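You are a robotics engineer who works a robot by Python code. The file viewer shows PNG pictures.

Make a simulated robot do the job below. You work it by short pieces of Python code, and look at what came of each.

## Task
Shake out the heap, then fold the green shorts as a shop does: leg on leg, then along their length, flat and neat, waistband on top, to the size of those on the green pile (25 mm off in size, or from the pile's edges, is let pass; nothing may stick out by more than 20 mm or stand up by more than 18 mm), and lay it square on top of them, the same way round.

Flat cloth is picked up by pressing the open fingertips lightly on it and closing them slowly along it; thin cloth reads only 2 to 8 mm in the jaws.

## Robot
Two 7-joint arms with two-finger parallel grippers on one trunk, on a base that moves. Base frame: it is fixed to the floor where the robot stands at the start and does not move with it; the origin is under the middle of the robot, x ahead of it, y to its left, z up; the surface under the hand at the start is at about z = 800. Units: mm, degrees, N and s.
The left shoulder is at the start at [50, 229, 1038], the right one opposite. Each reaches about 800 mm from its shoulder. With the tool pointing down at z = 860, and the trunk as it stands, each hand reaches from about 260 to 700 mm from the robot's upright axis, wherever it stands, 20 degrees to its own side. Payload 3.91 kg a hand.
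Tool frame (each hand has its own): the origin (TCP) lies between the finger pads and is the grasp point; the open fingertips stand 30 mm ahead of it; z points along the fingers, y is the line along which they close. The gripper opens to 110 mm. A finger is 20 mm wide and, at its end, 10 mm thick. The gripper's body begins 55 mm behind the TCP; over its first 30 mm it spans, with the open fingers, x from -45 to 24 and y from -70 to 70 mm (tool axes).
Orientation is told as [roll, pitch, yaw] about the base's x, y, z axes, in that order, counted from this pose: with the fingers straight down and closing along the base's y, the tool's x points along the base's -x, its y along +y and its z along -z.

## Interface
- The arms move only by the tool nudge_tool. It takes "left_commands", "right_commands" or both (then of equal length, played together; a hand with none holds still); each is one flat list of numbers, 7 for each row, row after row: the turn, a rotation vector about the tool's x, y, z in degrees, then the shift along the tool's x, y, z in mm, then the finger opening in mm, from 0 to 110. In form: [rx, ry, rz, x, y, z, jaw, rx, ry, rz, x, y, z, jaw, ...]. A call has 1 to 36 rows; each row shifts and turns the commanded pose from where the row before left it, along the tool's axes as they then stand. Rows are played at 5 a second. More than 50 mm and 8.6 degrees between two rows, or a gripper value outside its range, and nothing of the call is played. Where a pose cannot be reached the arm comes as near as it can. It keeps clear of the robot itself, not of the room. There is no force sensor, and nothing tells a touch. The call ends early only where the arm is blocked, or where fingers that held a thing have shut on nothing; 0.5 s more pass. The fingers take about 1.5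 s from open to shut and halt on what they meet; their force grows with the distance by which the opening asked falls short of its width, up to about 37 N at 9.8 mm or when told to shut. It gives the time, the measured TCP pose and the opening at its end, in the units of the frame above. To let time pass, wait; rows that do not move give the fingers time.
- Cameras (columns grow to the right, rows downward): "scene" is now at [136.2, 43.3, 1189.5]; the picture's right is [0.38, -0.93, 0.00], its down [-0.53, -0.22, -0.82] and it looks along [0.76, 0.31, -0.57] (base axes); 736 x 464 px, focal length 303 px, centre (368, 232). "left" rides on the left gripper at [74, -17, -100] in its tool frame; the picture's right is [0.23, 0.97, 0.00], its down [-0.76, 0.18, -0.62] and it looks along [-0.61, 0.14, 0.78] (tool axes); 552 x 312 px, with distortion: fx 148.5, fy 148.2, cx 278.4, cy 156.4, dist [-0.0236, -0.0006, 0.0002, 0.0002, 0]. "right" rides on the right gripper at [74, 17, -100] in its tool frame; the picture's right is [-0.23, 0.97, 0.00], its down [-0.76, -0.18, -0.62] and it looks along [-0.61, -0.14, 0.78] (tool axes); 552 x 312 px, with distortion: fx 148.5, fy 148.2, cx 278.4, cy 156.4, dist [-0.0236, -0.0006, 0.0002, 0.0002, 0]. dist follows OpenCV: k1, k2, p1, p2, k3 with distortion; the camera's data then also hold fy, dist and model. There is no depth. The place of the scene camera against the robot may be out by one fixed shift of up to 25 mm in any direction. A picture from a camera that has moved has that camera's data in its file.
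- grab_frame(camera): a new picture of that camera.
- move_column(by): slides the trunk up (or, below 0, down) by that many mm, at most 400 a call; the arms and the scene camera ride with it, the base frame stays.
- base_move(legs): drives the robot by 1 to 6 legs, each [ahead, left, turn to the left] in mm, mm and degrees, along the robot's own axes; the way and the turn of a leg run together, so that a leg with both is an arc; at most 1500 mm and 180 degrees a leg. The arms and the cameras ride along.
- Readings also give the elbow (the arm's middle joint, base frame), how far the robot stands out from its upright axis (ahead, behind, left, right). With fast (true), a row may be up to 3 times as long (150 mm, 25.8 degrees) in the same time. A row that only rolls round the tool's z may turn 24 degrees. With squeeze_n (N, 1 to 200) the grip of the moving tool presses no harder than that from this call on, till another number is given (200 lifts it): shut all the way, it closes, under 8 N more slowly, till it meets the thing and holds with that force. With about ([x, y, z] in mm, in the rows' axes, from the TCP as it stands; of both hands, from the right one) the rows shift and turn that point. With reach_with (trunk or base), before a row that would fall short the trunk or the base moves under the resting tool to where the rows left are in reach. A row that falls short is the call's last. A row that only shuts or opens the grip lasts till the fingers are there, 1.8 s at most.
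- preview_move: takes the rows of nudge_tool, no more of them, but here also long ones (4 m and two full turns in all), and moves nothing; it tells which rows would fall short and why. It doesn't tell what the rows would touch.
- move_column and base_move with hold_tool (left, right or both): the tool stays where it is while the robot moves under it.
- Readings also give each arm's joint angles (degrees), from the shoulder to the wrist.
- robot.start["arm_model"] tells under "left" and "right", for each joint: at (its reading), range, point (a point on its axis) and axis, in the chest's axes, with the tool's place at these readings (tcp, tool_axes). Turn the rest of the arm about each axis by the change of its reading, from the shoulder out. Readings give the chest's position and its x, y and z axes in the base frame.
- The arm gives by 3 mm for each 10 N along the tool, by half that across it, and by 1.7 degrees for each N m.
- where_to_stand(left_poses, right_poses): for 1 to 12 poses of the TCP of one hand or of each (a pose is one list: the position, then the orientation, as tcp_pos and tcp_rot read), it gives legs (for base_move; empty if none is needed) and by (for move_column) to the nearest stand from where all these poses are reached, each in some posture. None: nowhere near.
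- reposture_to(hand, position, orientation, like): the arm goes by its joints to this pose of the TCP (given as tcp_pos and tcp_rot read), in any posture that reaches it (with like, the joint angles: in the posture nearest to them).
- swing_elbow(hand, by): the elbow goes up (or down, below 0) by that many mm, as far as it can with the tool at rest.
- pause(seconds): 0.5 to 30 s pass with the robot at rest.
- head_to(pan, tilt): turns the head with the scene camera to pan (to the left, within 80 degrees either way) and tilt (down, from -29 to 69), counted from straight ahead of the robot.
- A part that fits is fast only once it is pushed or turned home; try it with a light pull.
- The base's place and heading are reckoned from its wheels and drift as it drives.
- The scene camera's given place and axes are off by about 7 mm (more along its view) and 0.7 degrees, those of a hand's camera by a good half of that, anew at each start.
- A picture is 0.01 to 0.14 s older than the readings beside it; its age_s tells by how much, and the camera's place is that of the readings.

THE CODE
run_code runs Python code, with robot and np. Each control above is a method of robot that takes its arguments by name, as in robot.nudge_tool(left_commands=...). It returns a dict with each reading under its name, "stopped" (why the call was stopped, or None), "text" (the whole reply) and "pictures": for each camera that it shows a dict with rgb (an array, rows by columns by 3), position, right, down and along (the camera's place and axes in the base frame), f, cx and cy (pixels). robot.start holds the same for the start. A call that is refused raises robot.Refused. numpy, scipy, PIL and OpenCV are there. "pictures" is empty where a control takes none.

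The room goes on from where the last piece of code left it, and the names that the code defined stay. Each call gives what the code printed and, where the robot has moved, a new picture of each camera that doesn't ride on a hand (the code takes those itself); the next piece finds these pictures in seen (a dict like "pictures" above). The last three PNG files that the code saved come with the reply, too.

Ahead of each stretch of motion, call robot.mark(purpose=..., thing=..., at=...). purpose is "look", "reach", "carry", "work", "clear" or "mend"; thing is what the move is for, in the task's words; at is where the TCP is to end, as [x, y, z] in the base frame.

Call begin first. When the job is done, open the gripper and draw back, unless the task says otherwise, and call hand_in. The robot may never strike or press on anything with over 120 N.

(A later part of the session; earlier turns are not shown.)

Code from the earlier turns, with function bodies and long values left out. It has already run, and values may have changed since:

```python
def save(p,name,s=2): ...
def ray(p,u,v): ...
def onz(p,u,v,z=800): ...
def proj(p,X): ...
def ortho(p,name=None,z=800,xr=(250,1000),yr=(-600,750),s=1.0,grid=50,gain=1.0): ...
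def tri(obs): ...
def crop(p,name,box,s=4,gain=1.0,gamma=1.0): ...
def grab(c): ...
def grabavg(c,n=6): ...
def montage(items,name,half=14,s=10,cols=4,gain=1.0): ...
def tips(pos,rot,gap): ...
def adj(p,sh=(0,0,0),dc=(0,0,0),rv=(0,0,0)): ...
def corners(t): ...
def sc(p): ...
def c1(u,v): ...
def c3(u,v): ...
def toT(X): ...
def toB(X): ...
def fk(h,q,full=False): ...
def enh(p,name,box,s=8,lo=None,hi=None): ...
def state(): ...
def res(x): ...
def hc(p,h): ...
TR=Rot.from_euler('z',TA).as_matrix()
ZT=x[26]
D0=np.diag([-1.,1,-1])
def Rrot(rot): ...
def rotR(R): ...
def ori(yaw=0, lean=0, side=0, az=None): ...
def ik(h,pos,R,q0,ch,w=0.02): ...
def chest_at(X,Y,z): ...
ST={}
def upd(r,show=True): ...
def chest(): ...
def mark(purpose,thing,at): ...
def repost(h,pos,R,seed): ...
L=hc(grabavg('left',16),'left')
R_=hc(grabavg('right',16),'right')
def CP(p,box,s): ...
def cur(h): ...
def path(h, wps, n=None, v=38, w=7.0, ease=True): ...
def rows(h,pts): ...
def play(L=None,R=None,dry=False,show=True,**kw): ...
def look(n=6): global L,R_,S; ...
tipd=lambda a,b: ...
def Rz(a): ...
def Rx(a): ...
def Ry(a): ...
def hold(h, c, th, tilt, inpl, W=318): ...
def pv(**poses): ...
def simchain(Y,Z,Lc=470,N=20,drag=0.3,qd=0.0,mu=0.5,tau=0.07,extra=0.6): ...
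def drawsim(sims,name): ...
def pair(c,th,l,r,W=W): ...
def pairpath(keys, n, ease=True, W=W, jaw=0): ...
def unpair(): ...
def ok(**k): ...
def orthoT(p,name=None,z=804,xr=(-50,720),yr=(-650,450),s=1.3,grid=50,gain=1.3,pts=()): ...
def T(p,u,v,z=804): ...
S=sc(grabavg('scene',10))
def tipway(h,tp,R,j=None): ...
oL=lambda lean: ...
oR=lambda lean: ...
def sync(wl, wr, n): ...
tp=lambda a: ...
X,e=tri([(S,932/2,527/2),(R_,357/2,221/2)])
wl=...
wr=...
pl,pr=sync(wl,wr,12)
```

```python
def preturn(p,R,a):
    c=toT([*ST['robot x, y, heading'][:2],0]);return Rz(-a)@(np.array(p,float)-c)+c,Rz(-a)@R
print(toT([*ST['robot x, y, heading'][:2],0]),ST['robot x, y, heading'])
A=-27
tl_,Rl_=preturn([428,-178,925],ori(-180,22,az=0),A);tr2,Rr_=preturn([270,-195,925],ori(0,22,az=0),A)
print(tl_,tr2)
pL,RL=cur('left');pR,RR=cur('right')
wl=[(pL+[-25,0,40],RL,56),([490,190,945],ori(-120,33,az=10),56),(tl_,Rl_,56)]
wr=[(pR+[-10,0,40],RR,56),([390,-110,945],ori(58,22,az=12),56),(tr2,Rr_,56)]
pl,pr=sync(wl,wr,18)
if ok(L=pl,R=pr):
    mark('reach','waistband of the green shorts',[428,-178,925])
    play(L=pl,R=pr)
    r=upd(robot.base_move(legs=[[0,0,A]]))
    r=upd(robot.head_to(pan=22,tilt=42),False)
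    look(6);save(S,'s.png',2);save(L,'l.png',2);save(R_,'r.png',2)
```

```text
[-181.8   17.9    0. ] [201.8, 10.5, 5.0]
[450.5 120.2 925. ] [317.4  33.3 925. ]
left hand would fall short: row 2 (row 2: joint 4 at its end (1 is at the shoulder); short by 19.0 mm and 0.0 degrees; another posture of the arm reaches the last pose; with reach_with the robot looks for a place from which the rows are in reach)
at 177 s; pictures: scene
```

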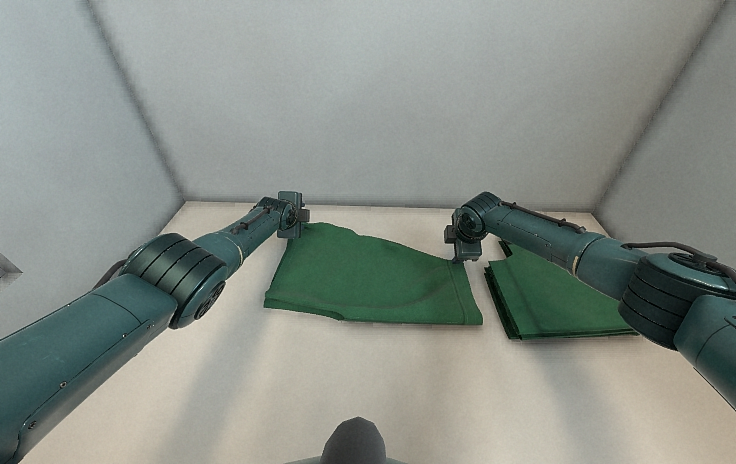

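```python
for d in([0,0,45],[-10,0,45],[-40,0,25],[-30,20,30],[-30,-20,30],[10,0,45]):
    for n in(1,2):
        pts=[(pL+np.array(d)*(i+1)/n,RL,56) for i in range(n)]+[(pL+np.array(d)+[-20,0,20],RL,56)]
        print(d,n,robot.preview_move(left_commands=rows('left',pts))['text'][:130])
```

```text
[0, 0, 45] 1 left hand would fall short: row 1 (row 1: joint 4 at its end (1 is at the shoulder); short by 34.0 mm and 0.0 degrees; another pos
[0, 0, 45] 2 left hand would fall short: row 1 (row 1: joint 4 at its end (1 is at the shoulder); short by 12.0 mm and 0.0 degrees; another pos
[-10, 0, 45] 1 left hand would fall short: row 1 (row 1: joint 4 at its end (1 is at the shoulder); short by 40.0 mm and 0.0 degrees; another pos
[-10, 0, 45] 2 left hand would fall short: row 1, 2 (row 1: joint 4 at its end (1 is at the shoulder); short by 17.0 mm and 0.0 degrees; another 
[-40, 0, 25] 1 left hand would fall short: row 1, 2 (row 1: joint 4 at its end (1 is at the shoulder); short by 44.0 mm and 0.0 degrees; another 
[-40, 0, 25] 2 left hand would fall short: row 1, 2, 3 (row 1: joint 4 at its end (1 is at the shoulder); short by 21.0 mm and 0.0 degrees; anoth
[-30, 20, 30] 1 left hand would fall short: row 1, 2 (row 1: joint 4 at its end (1 is at the shoulder); short by 43.0 mm and 0.0 degrees; another 
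[-30, 20, 30] 2 left hand would fall short: row 1, 2, 3 (row 1: joint 4 at its end (1 is at the shoulder); short by 20.0 mm and 0.0 degrees; anoth
[-30, -20, 30] 1 left hand would fall short: row 1, 2 (row 1: joint 4 at its end (1 is at the shoulder); short by 43.0 mm and 0.0 degrees; another 
[-30, -20, 30] 2 left hand would fall short: row 1, 2, 3 (row 1: joint 4 at its end (1 is at the shoulder); short by 20.0 mm and 0.0 degrees; anoth
[10, 0, 45] 1 every row is in reach
[10, 0, 45] 2 every row is in reach
at 177 s; pictures: scene
```

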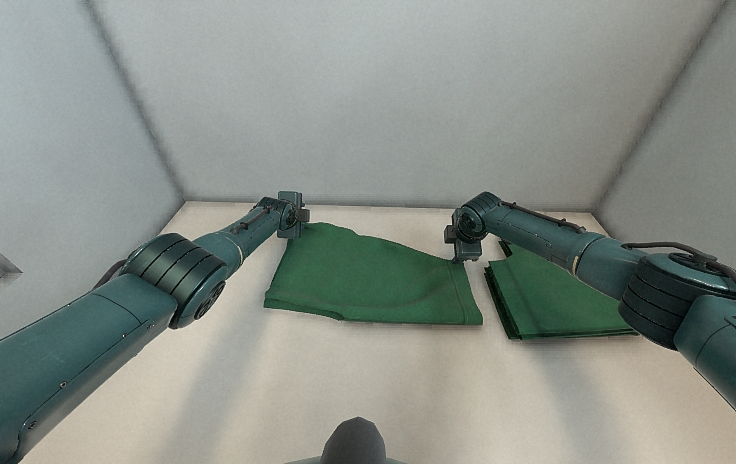

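```python
good=False
for first in([10,0,45],[14,0,45],[17,0,45]):
    wl=[(pL+first,RL,56),([500,190,950],ori(-120,35,az=10),56),(tl_,Rl_,56)]
    wr=[(pR+[-5,0,40],RR,56),([390,-110,945],ori(58,22,az=12),56),(tr2,Rr_,56)]
    pl,pr=sync(wl,wr,18)
    if ok(L=pl,R=pr): good=True;break
if good:
    mark('reach','waistband of the green shorts',[428,-178,925])
    r=play(L=pl,R=pr)
    if np.linalg.norm(cur('left')[0]-tl_)<10:
        r=upd(robot.base_move(legs=[[0,0,A]]))
        r=upd(robot.head_to(pan=22,tilt=42),False)
    look(6);save(S,'s.png',2);save(L,'l.png',2);save(R_,'r.png',2)
```

```text
left T [453.1 121.2 926.1] z [0.33, 0.16, -0.93] y [0.45, -0.89, 0.0] gap 56.2 q [62, 6, -58, 53, 31, -84, -115] elb [ 144.  263. 1097.]
right T [317.3  34.  924.3] z [0.34, 0.17, -0.93] y [-0.45, 0.89, 0.0] gap 56.6 q [60, 16, -76, 90, 46, -78, 44] elb [ 135. -275. 1088.]
t 180.8 chest [-182.8   17.9 1234.6] head [2.9, 41.0] out [680.0, 300.0, 320.0, 360.0]
left T [ 431.3 -177.1  926.3] z [0.37, -0.0, -0.93] y [0.01, -1.0, 0.0] gap 56.2 q [62, 6, -58, 53, 31, -84, -114] elb [ 219.   88. 1097.]
right T [ 270.8 -193.5  924.4] z [0.38, 0.0, -0.93] y [-0.0, 1.0, 0.0] gap 56.6 q [60, 16, -76, 90, 46, -78, 44] elb [ -32. -387. 1088.]
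t 182.6 chest [-182.6   18.1 1234.6] head [2.9, 41.0] out [680.0, 300.0, 320.0, 360.0]
at 184 s; pictures: scene, s.png, l.png, r.png
```

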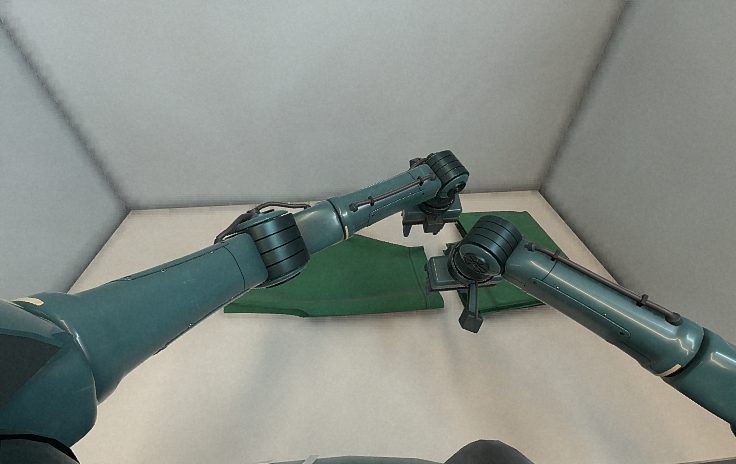

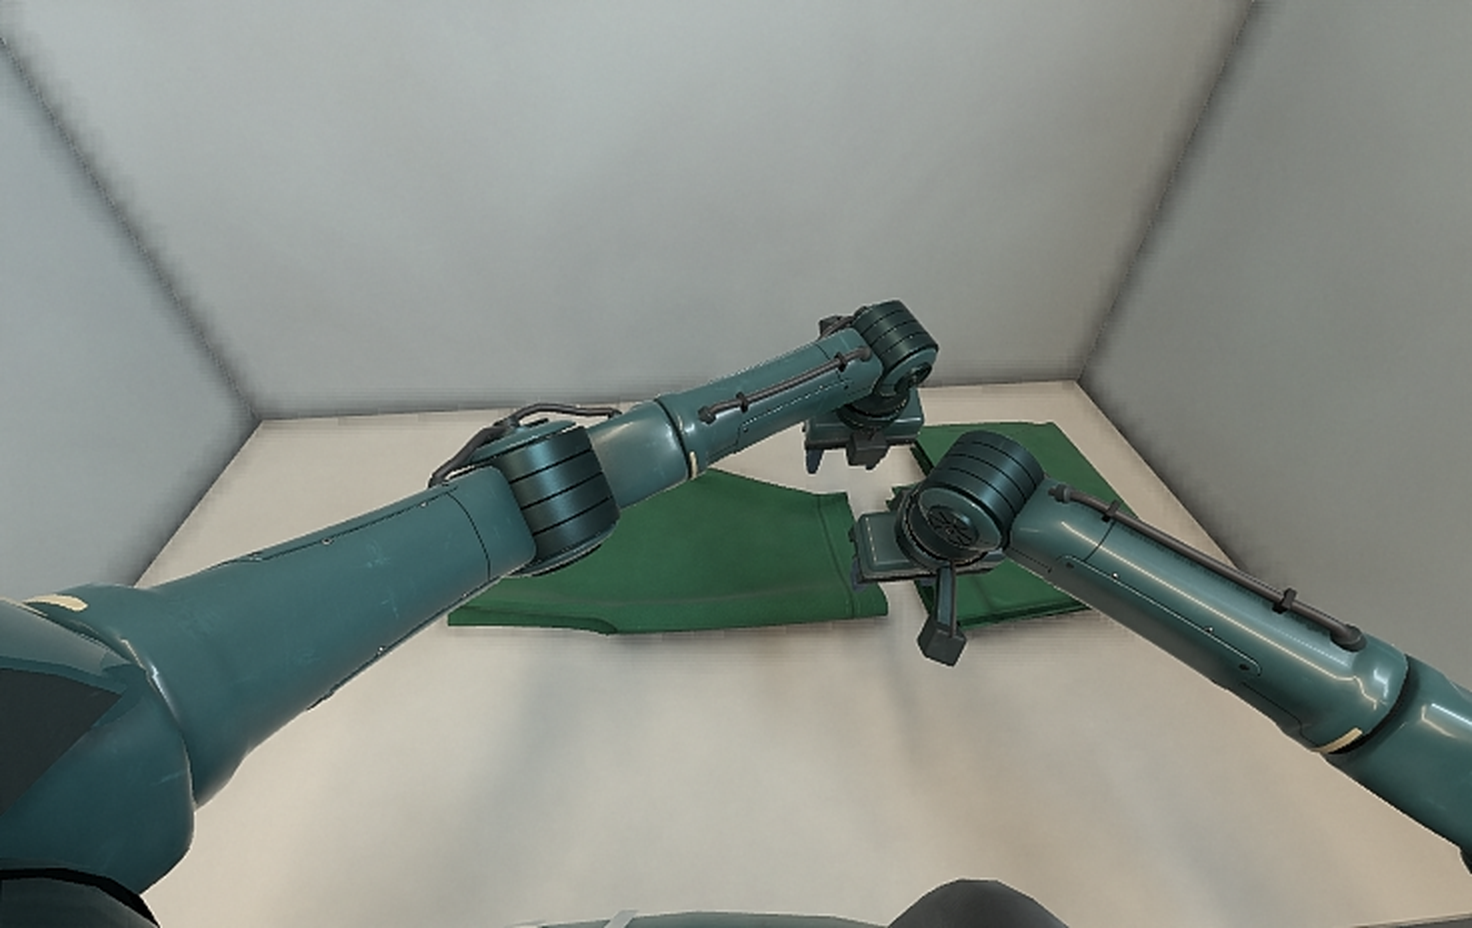

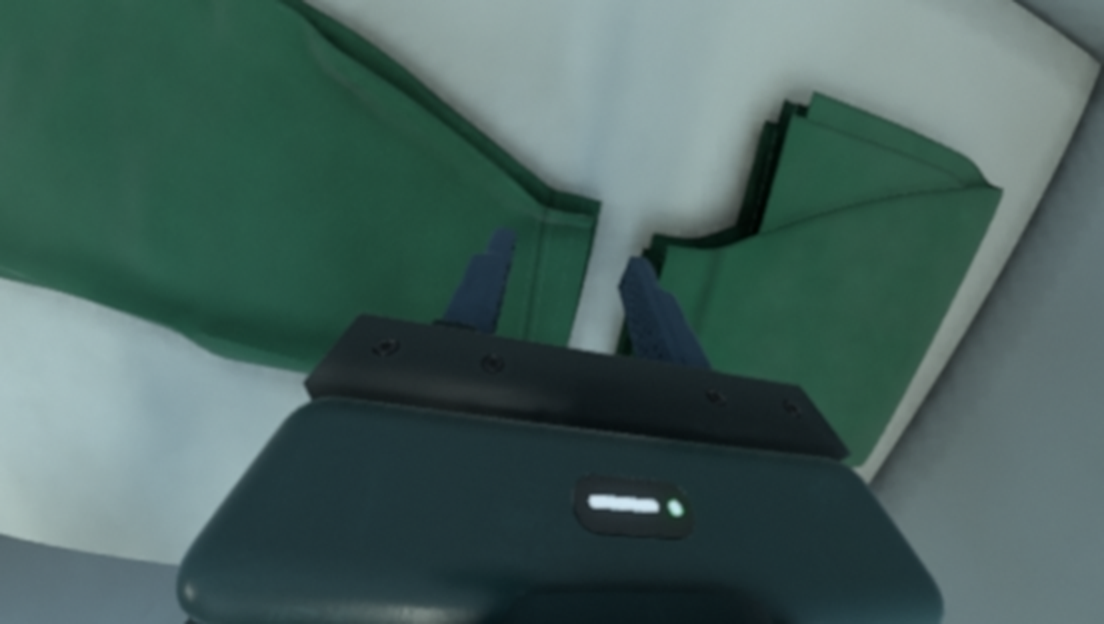

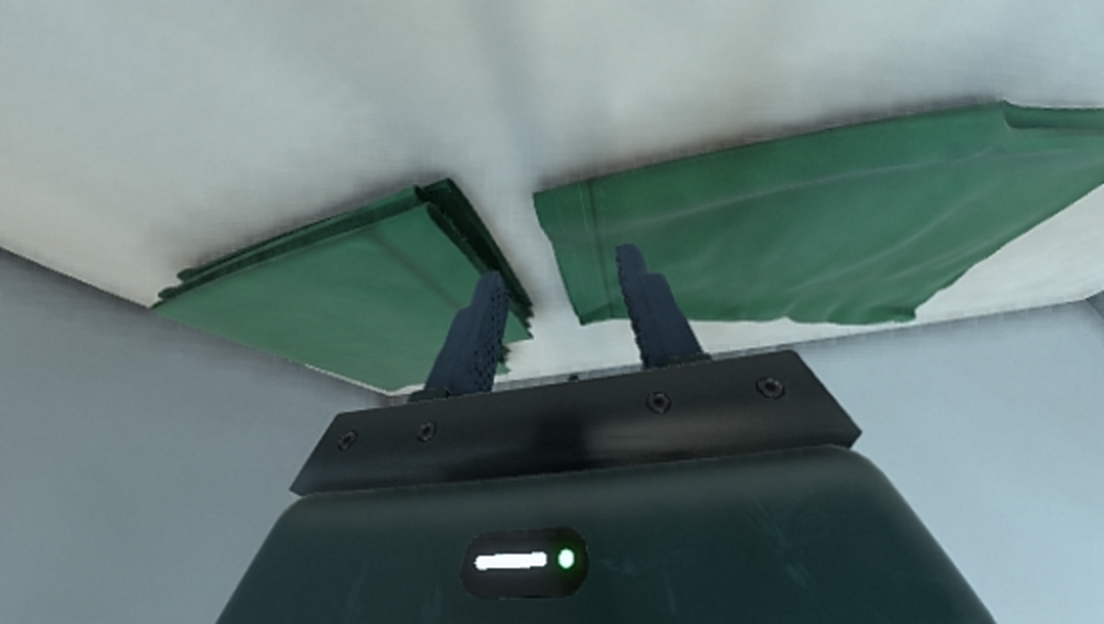

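```python
look(10)
print('table far corners',T(S,130,209.5,ZT),T(S,539,190,ZT),T(L,550,32,ZT))
orthoT(L,'o1.png',xr=(250,650),yr=(-600,100),s=2,z=812,gain=1.7)
orthoT(R_,'o2.png',xr=(200,650),yr=(-400,300),s=2,z=812,gain=1.7)
orthoT(S,'o3.png',xr=(200,650),yr=(-400,300),s=2,z=812,gain=1.5)
```

```text
table far corners [718.7 631.9 801.5] [ 707.6 -646.8  801.5] [ 718.7 -636.   801.5]
at 184 s; pictures: o1.png, o2.png, o3.png
```

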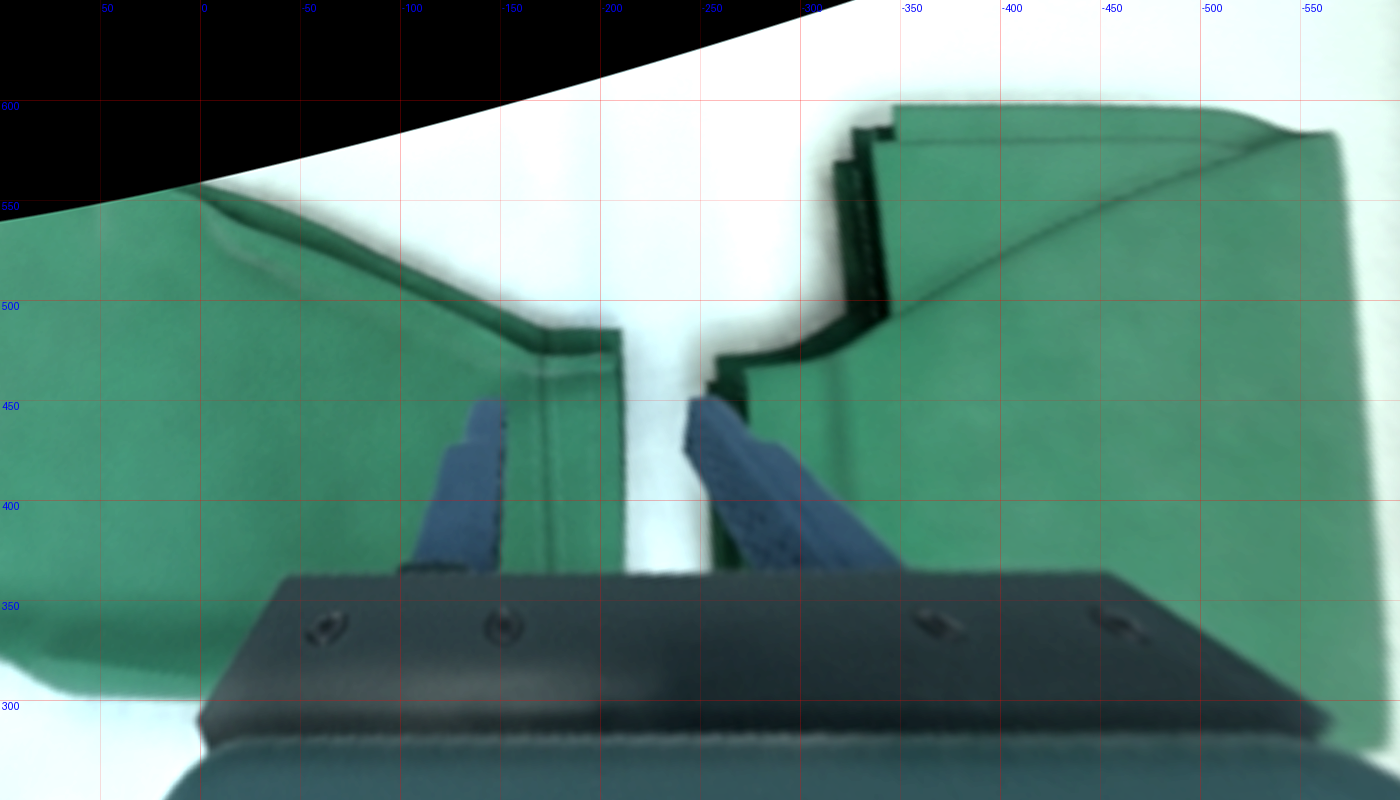

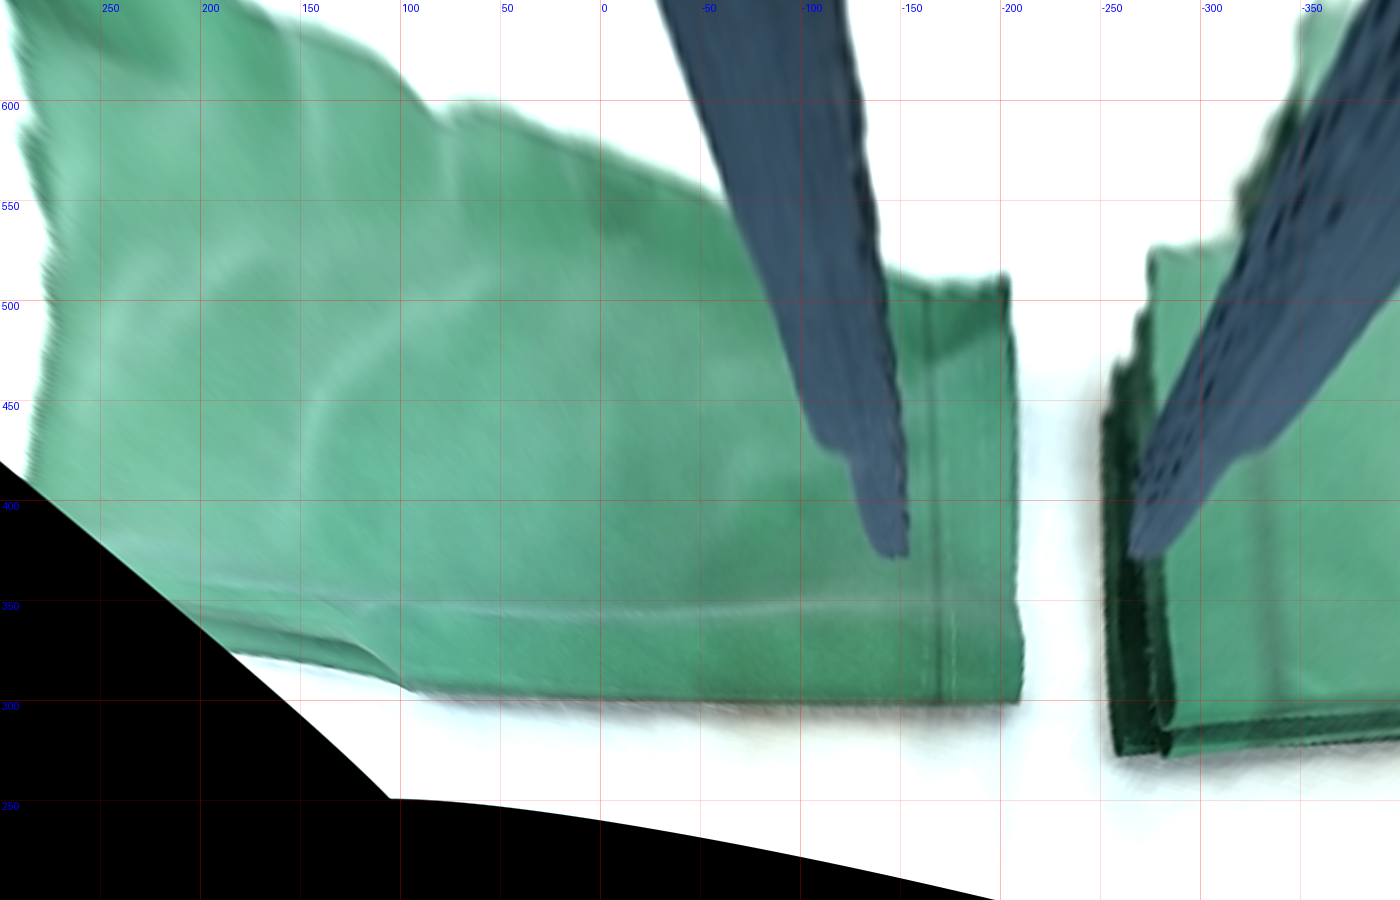

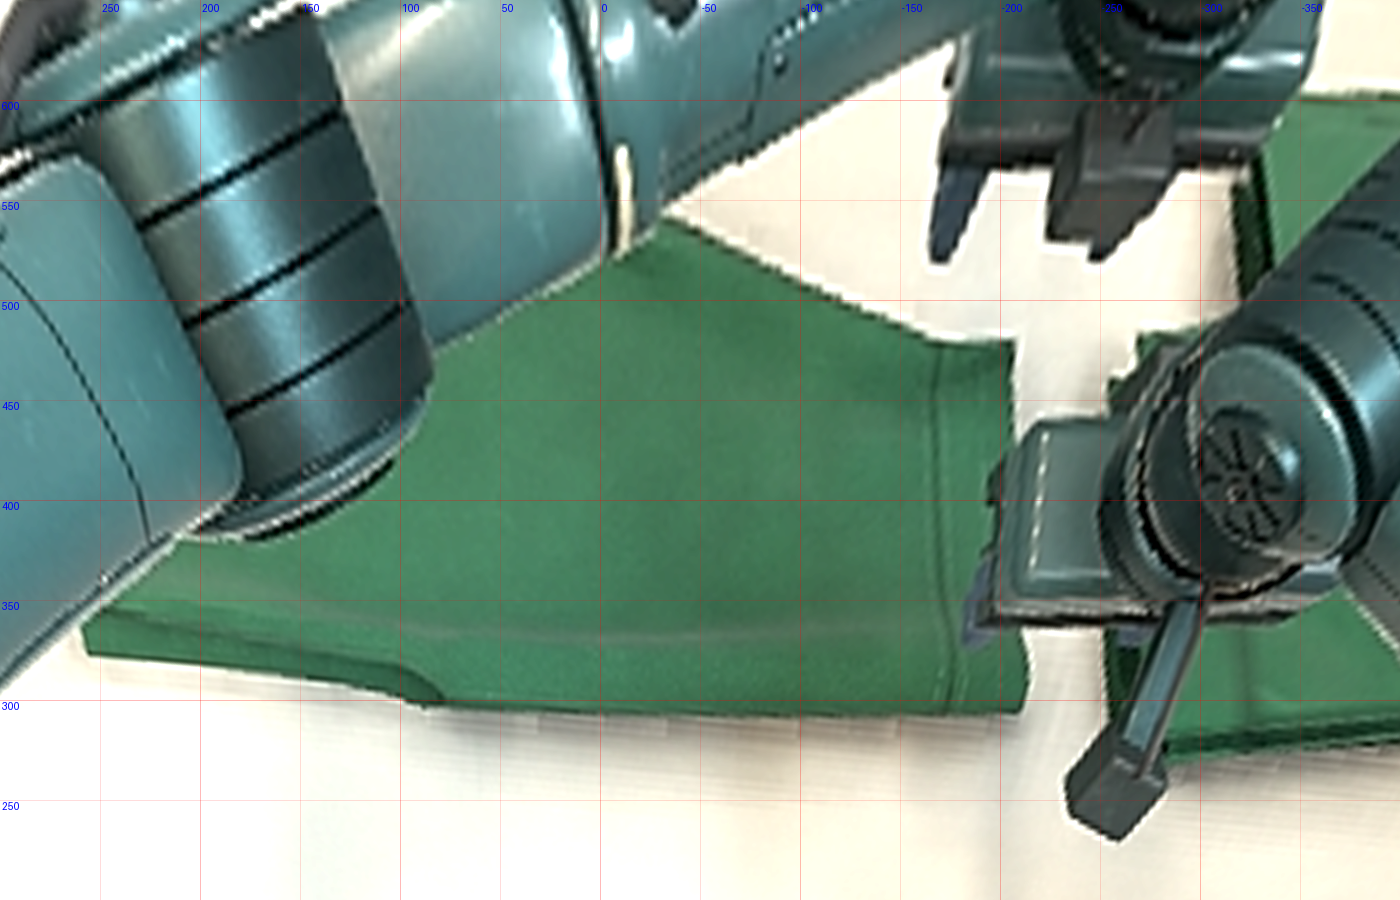

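```python
def oW(h,lean,tilt):
    # closing along Y; lean forward (+X), tilt: fingers point toward +Y
    return TR@Rx(tilt)@Ry(-lean)@Rz(-180 if h=='left' else 0)@D0
print((TR.T@oW('left',22,6))[:,2])
wl=[tipway('left',[452,-186,850],oW('left',23,4),58),tipway('left',[456,-187,806],oW('left',23,6),58)]
wr=[tipway('right',[310,-187,850],oW('right',20,4),58),tipway('right',[320,-186,807.5],oW('right',19,6),58)]
pl,pr=sync(wl,wr,9)
if ok(L=pl,R=pr):
    mark('reach','waistband of the green shorts',wl[-1][0])
    print(wl[-1][0],wr[-1][0])
    play(L=pl,R=pr)
    look(3);enh(L,'l.png',(200,70,400,190),s=6);enh(R_,'r.png',(180,70,380,190),s=6)
```

```text
[ 0.4  0.1 -0.9]
left hand would fall short: row 8 (row 8: joint 4 at its end (1 is at the shoulder); short by 10.0 mm and 0.0 degrees; the last pose is in reach with the trunk moved by -50.0 mm; with reach_with the robot looks for a place from which the rows are in reach)
at 184 s; pictures: scene
```

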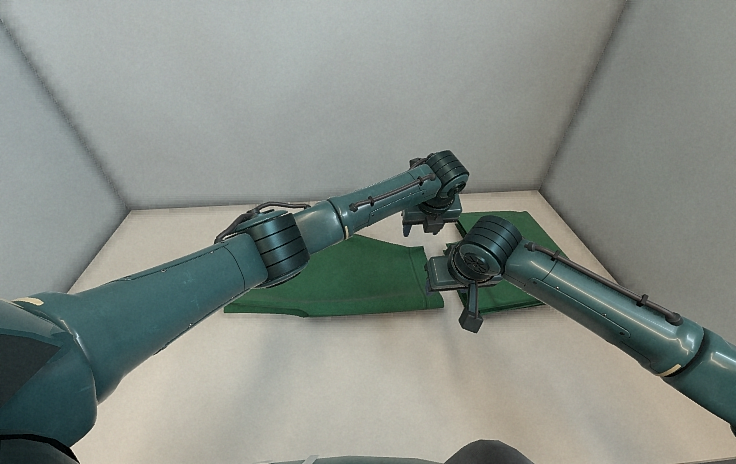

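```python
mark('reach','waistband of the green shorts',wl[-1][0])
r=upd(robot.move_column(by=-60))
wl=[tipway('left',[453,-186,830],oW('left',22,4),58),tipway('left',[456,-187,806],oW('left',22,6),58)]
wr=[tipway('right',[316,-187,834],oW('right',20,4),58),tipway('right',[320,-186,807.5],oW('right',19,6),58)]
pl,pr=sync(wl,wr,7)
if ok(L=pl,R=pr):
    print(wl[-1][0],wr[-1][0])
    play(L=pl,R=pr)
    look(3);enh(L,'l.png',(200,70,400,190),s=6);enh(R_,'r.png',(180,70,380,190),s=6)
```

```text
left T [ 431.1 -177.3  867.4] z [0.37, -0.0, -0.93] y [0.01, -1.0, 0.01] gap 56.2 q [62, 6, -58, 53, 31, -84, -114] elb [ 219.   88. 1037.]
right T [ 270.5 -194.   865.3] z [0.38, 0.0, -0.93] y [-0.0, 1.0, 0.0] gap 56.6 q [60, 16, -76, 90, 46, -78, 44] elb [ -32. -387. 1028.]
t 185.2 chest [-182.9   18.1 1174.8] head [22.0, 42.1] out [680.0, 300.0, 320.0, 360.0]
[ 444.8 -189.9  833.7] [ 310.2 -189.   835.7]
left T [ 444.2 -190.1  832.9] z [0.37, 0.1, -0.92] y [-0.0, -0.99, -0.11] gap 56.2 q [66, -6, -60, 27, 29, -76, -121] elb [ 197.   29. 1060.]
right T [ 310.3 -189.4  838.9] z [0.32, 0.1, -0.94] y [0.0, 0.99, 0.1] gap 56.6 q [60, 9, -74, 73, 52, -72, 35] elb [ -12. -356. 1023.]
t 186.9 chest [-183.3   18.1 1175. ] head [22.0, 42.1] out [700.0, 300.0, 300.0, 330.0]
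at 187 s; pictures: scene, l.png, r.png
```

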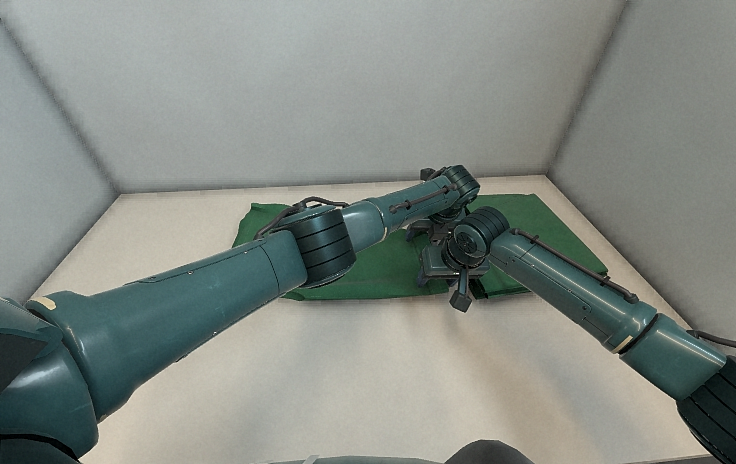

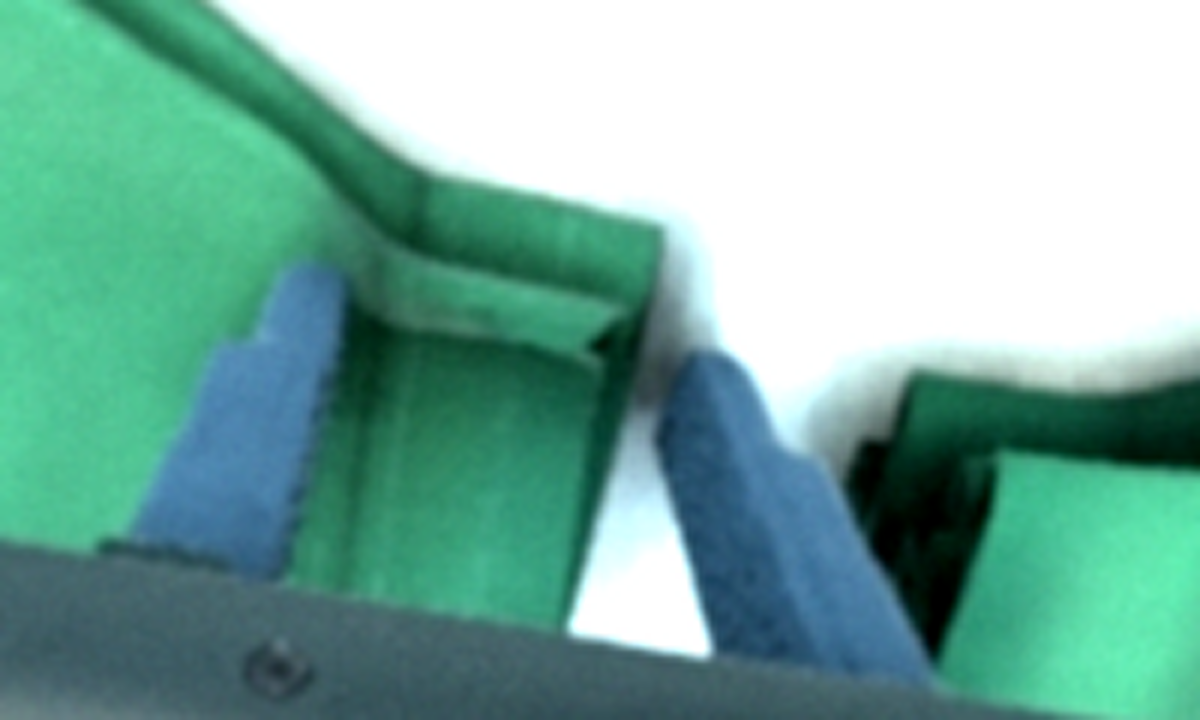

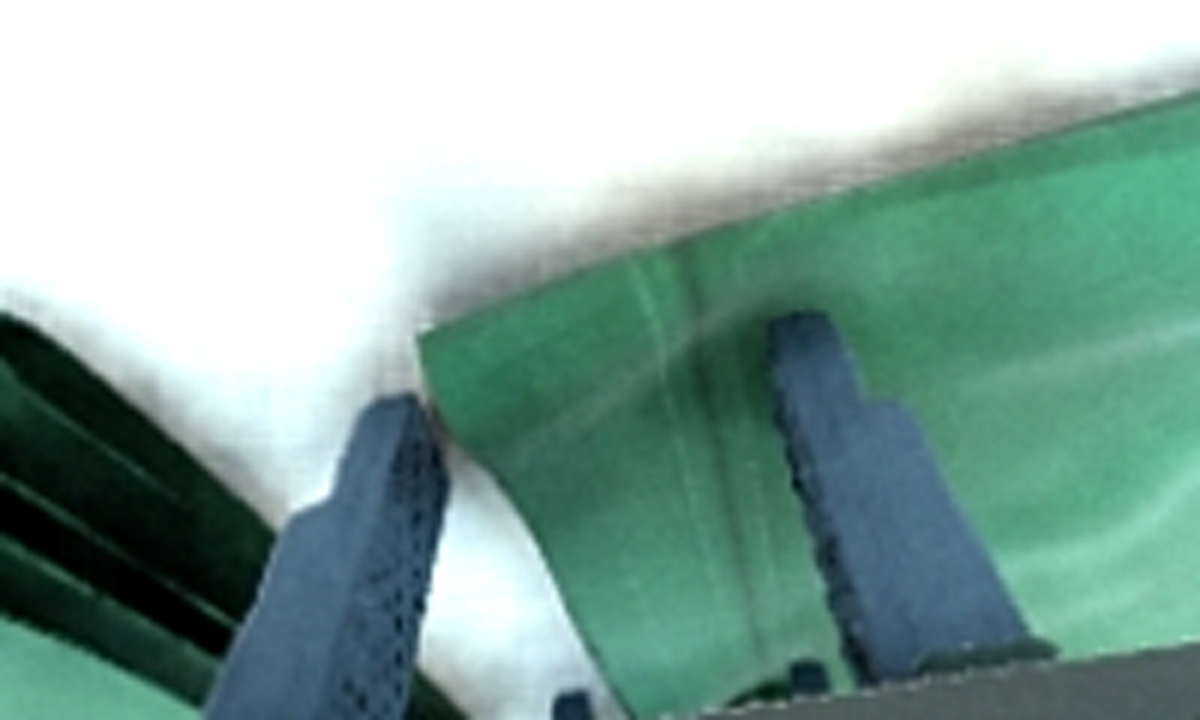

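```python
p,R=cur('left')
play(L=[(p+[0,0,-3],R,58),(p+[0,0,-6],R,58)])
look(3);enh(L,'l.png',(200,70,400,190),s=6)
```

```text
left T [ 444.6 -189.   831.8] z [0.38, 0.09, -0.92] y [-0.0, -0.99, -0.1] gap 58.1 q [66, -6, -60, 27, 29, -75, -121] elb [ 197.   29. 1059.]
right T [ 310.2 -189.3  838.8] z [0.33, 0.09, -0.94] y [-0.0, 1.0, 0.1] gap 56.6 q [60, 9, -74, 73, 52, -72, 35] elb [ -12. -356. 1023.]
t 187.9 chest [-183.9   18.7 1175. ] head [22.0, 42.1] out [700.0, 300.0, 300.0, 330.0]
at 188 s; pictures: scene, l.png
```

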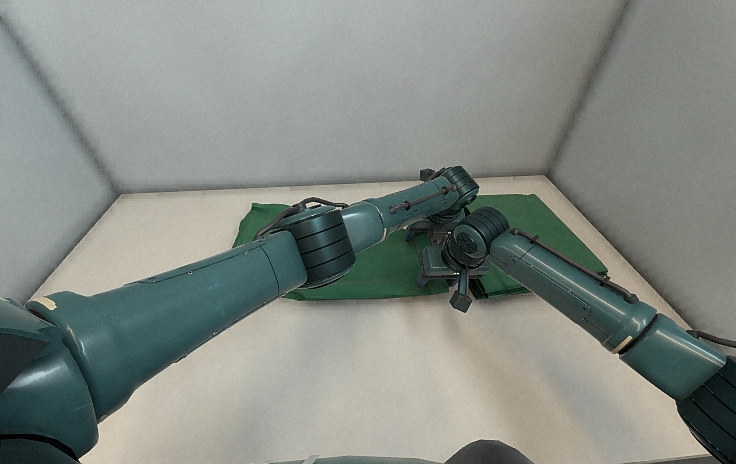

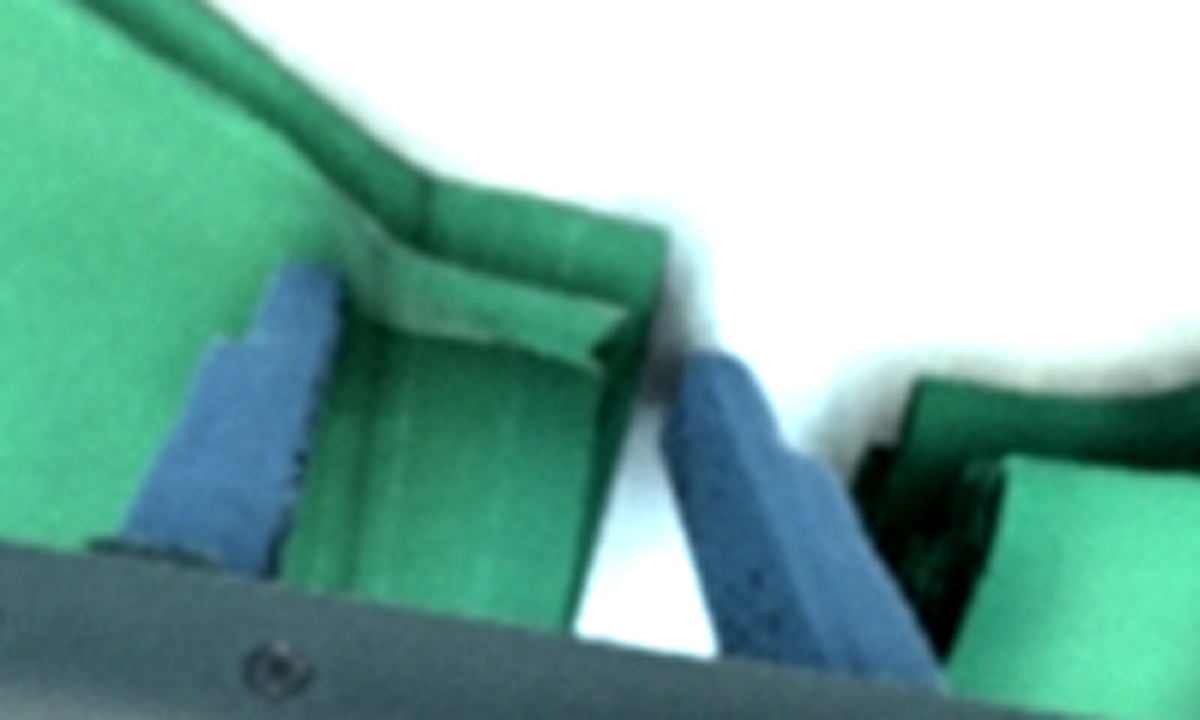

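```python
pL,RL=cur('left');pR,RR=cur('right')
js=[52,45,38,31,24,17,10,0,0,0]
sh=[min((58-j)/2,23) for j in js]
pl=[(pL+[0,s,-2.0*s/23],RL,j) for s,j in zip(sh,js)];pr=[(pR+[0,s,-2.5*s/23],RR,j) for s,j in zip(sh,js)]
pl=pl[:-1];pr=pr[:-1]
play(L=pl,R=pr)
look(3);enh(L,'l.png',(200,70,400,190),s=6);enh(R_,'r.png',(180,70,380,190),s=6)
```

```text
left T [ 444.5 -168.8  832.5] z [0.38, 0.09, -0.92] y [0.0, -1.0, -0.1] gap 8.2 q [63, 1, -60, 39, 29, -79, -118] elb [ 209.   63. 1042.]
right T [ 313.  -165.2  842.2] z [0.35, 0.1, -0.93] y [-0.0, 0.99, 0.11] gap 7.4 q [59, 6, -74, 73, 51, -72, 37] elb [  -6. -344. 1021.]
t 189.8 chest [-184.3   18.5 1175. ] head [22.0, 42.1] out [690.0, 300.0, 300.0, 310.0]
at 190 s; pictures: scene, l.png, r.png
```

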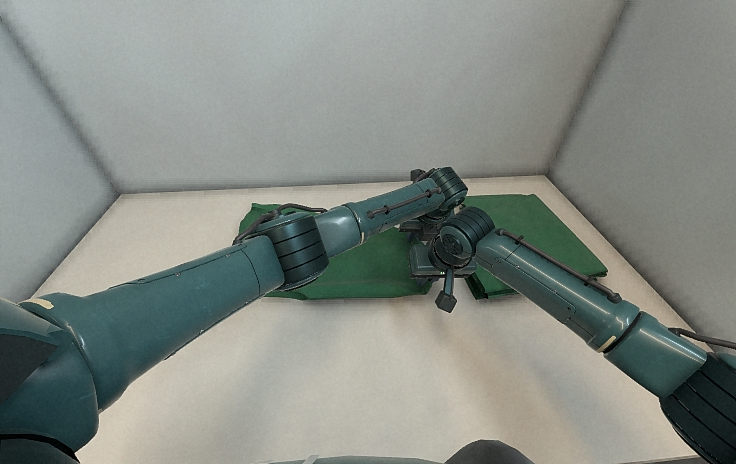

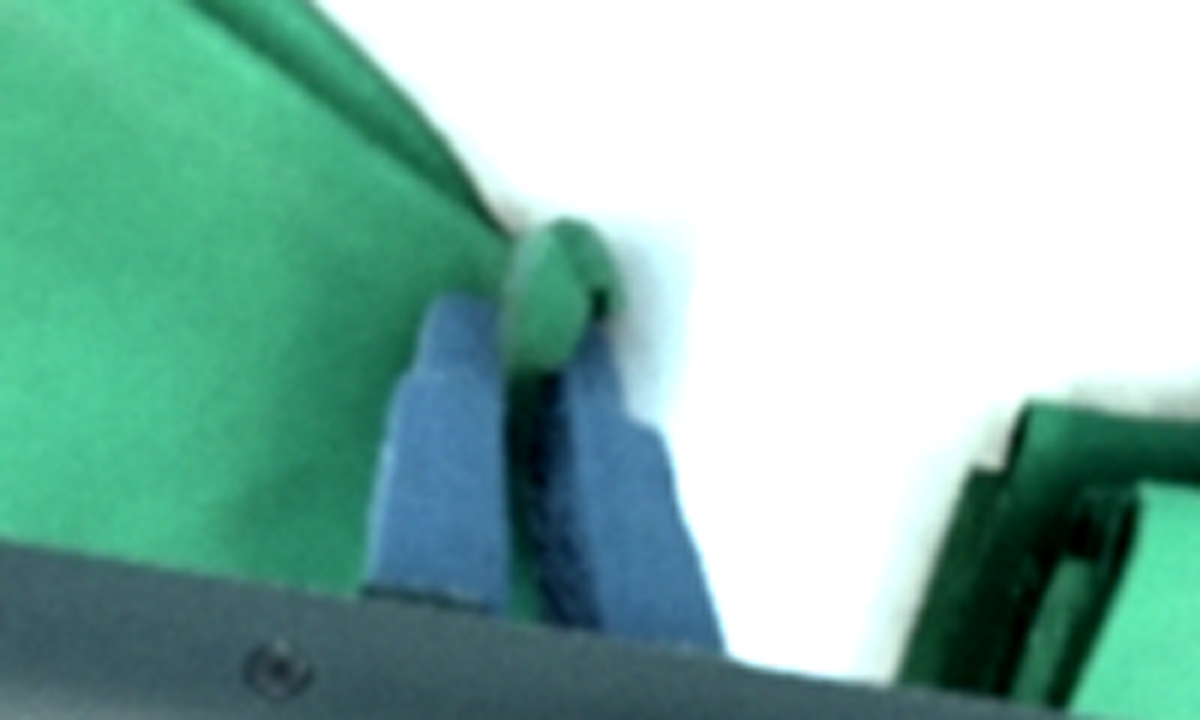

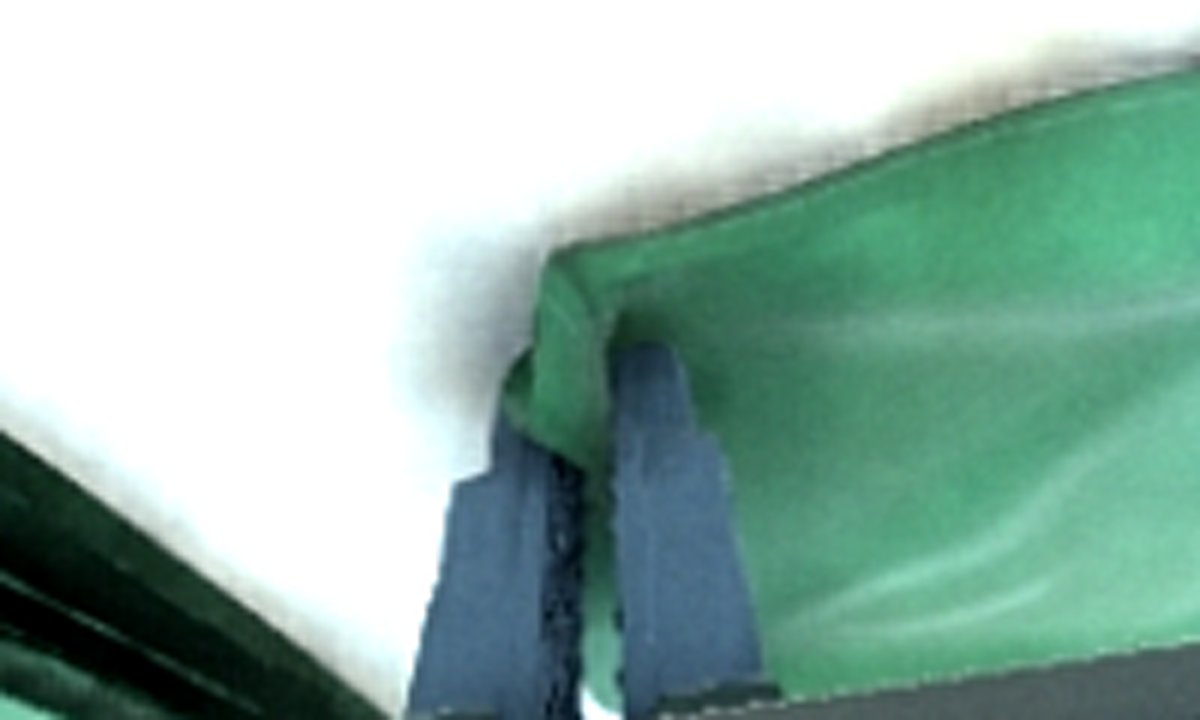

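```python
def tipof(h): p,R=cur(h);return p+(TR.T@R)[:,2]*30
print(tipof('left'),tipof('right'))
for Ye,tr_e in((55,30),(55,40),(35,30),(20,30)):
    ys=np.linspace(-163,Ye,5)[1:]
    wl=[tipway('left',[456,y,812+(y+163)*0.93],oW('left',22,6-8*(i+1)/4),0) for i,y in enumerate(ys)]
    wr=[tipway('right',[322,y,814+(y+163)*0.93],oW('right',20-5*(i+1)/4,6+(tr_e-6)*(i+1)/4),0) for i,y in enumerate(ys)]
    pl,pr=sync(wl,wr,14)
    print(Ye,tr_e,ok(L=pl,R=pr))
```

```text
[ 456.1 -166.   804.9] [ 323.4 -162.1  814.2]
55 30 True
55 40 True
35 30 True
20 30 True
at 190 s; pictures: scene
```

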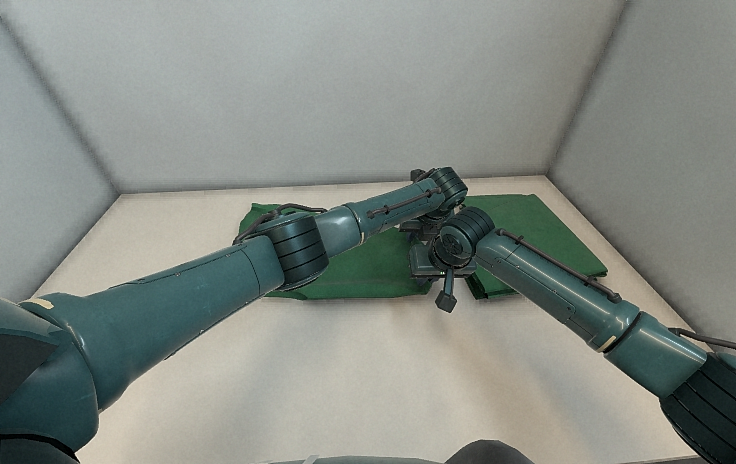

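```python
Ye=58;ys=np.array([-140,-90,-30,25,Ye]);zs=np.array([845,895,950,995,1012])
wl=[tipway('left',[456,y,z-5],oW('left',23,6-12*(i+1)/5),0) for i,(y,z) in enumerate(zip(ys,zs))]
wr=[tipway('right',[322,y,z+2],oW('right',20-2*(i+1)/5,6+22*(i+1)/5),0) for i,(y,z) in enumerate(zip(ys,zs))]
pl,pr=sync(wl,wr,16)
if ok(L=pl,R=pr):
    mark('work','green shorts (fold along their length)',wl[-1][0])
    play(L=pl,R=pr)
    look(2);save(S,'s.png',2);save(L,'l.png',2);save(R_,'r.png',2)
```

```text
left T [ 446.2   62.3 1028.4] z [0.38, -0.09, -0.92] y [-0.0, -1.0, 0.09] gap 7.4 q [57, 47, -38, 99, 52, -102, -122] elb [ 235.  310. 1069.]
right T [ 314.1   44.8 1028.8] z [0.29, 0.44, -0.85] y [0.01, 0.89, 0.46] gap 6.2 q [71, -17, -62, 68, 63, -80, 53] elb [  56. -238. 1088.]
t 193.5 chest [-182.6   18.1 1174.6] head [22.0, 42.1] out [580.0, 300.0, 520.0, 300.0]
at 194 s; pictures: scene, s.png, l.png, r.png
```

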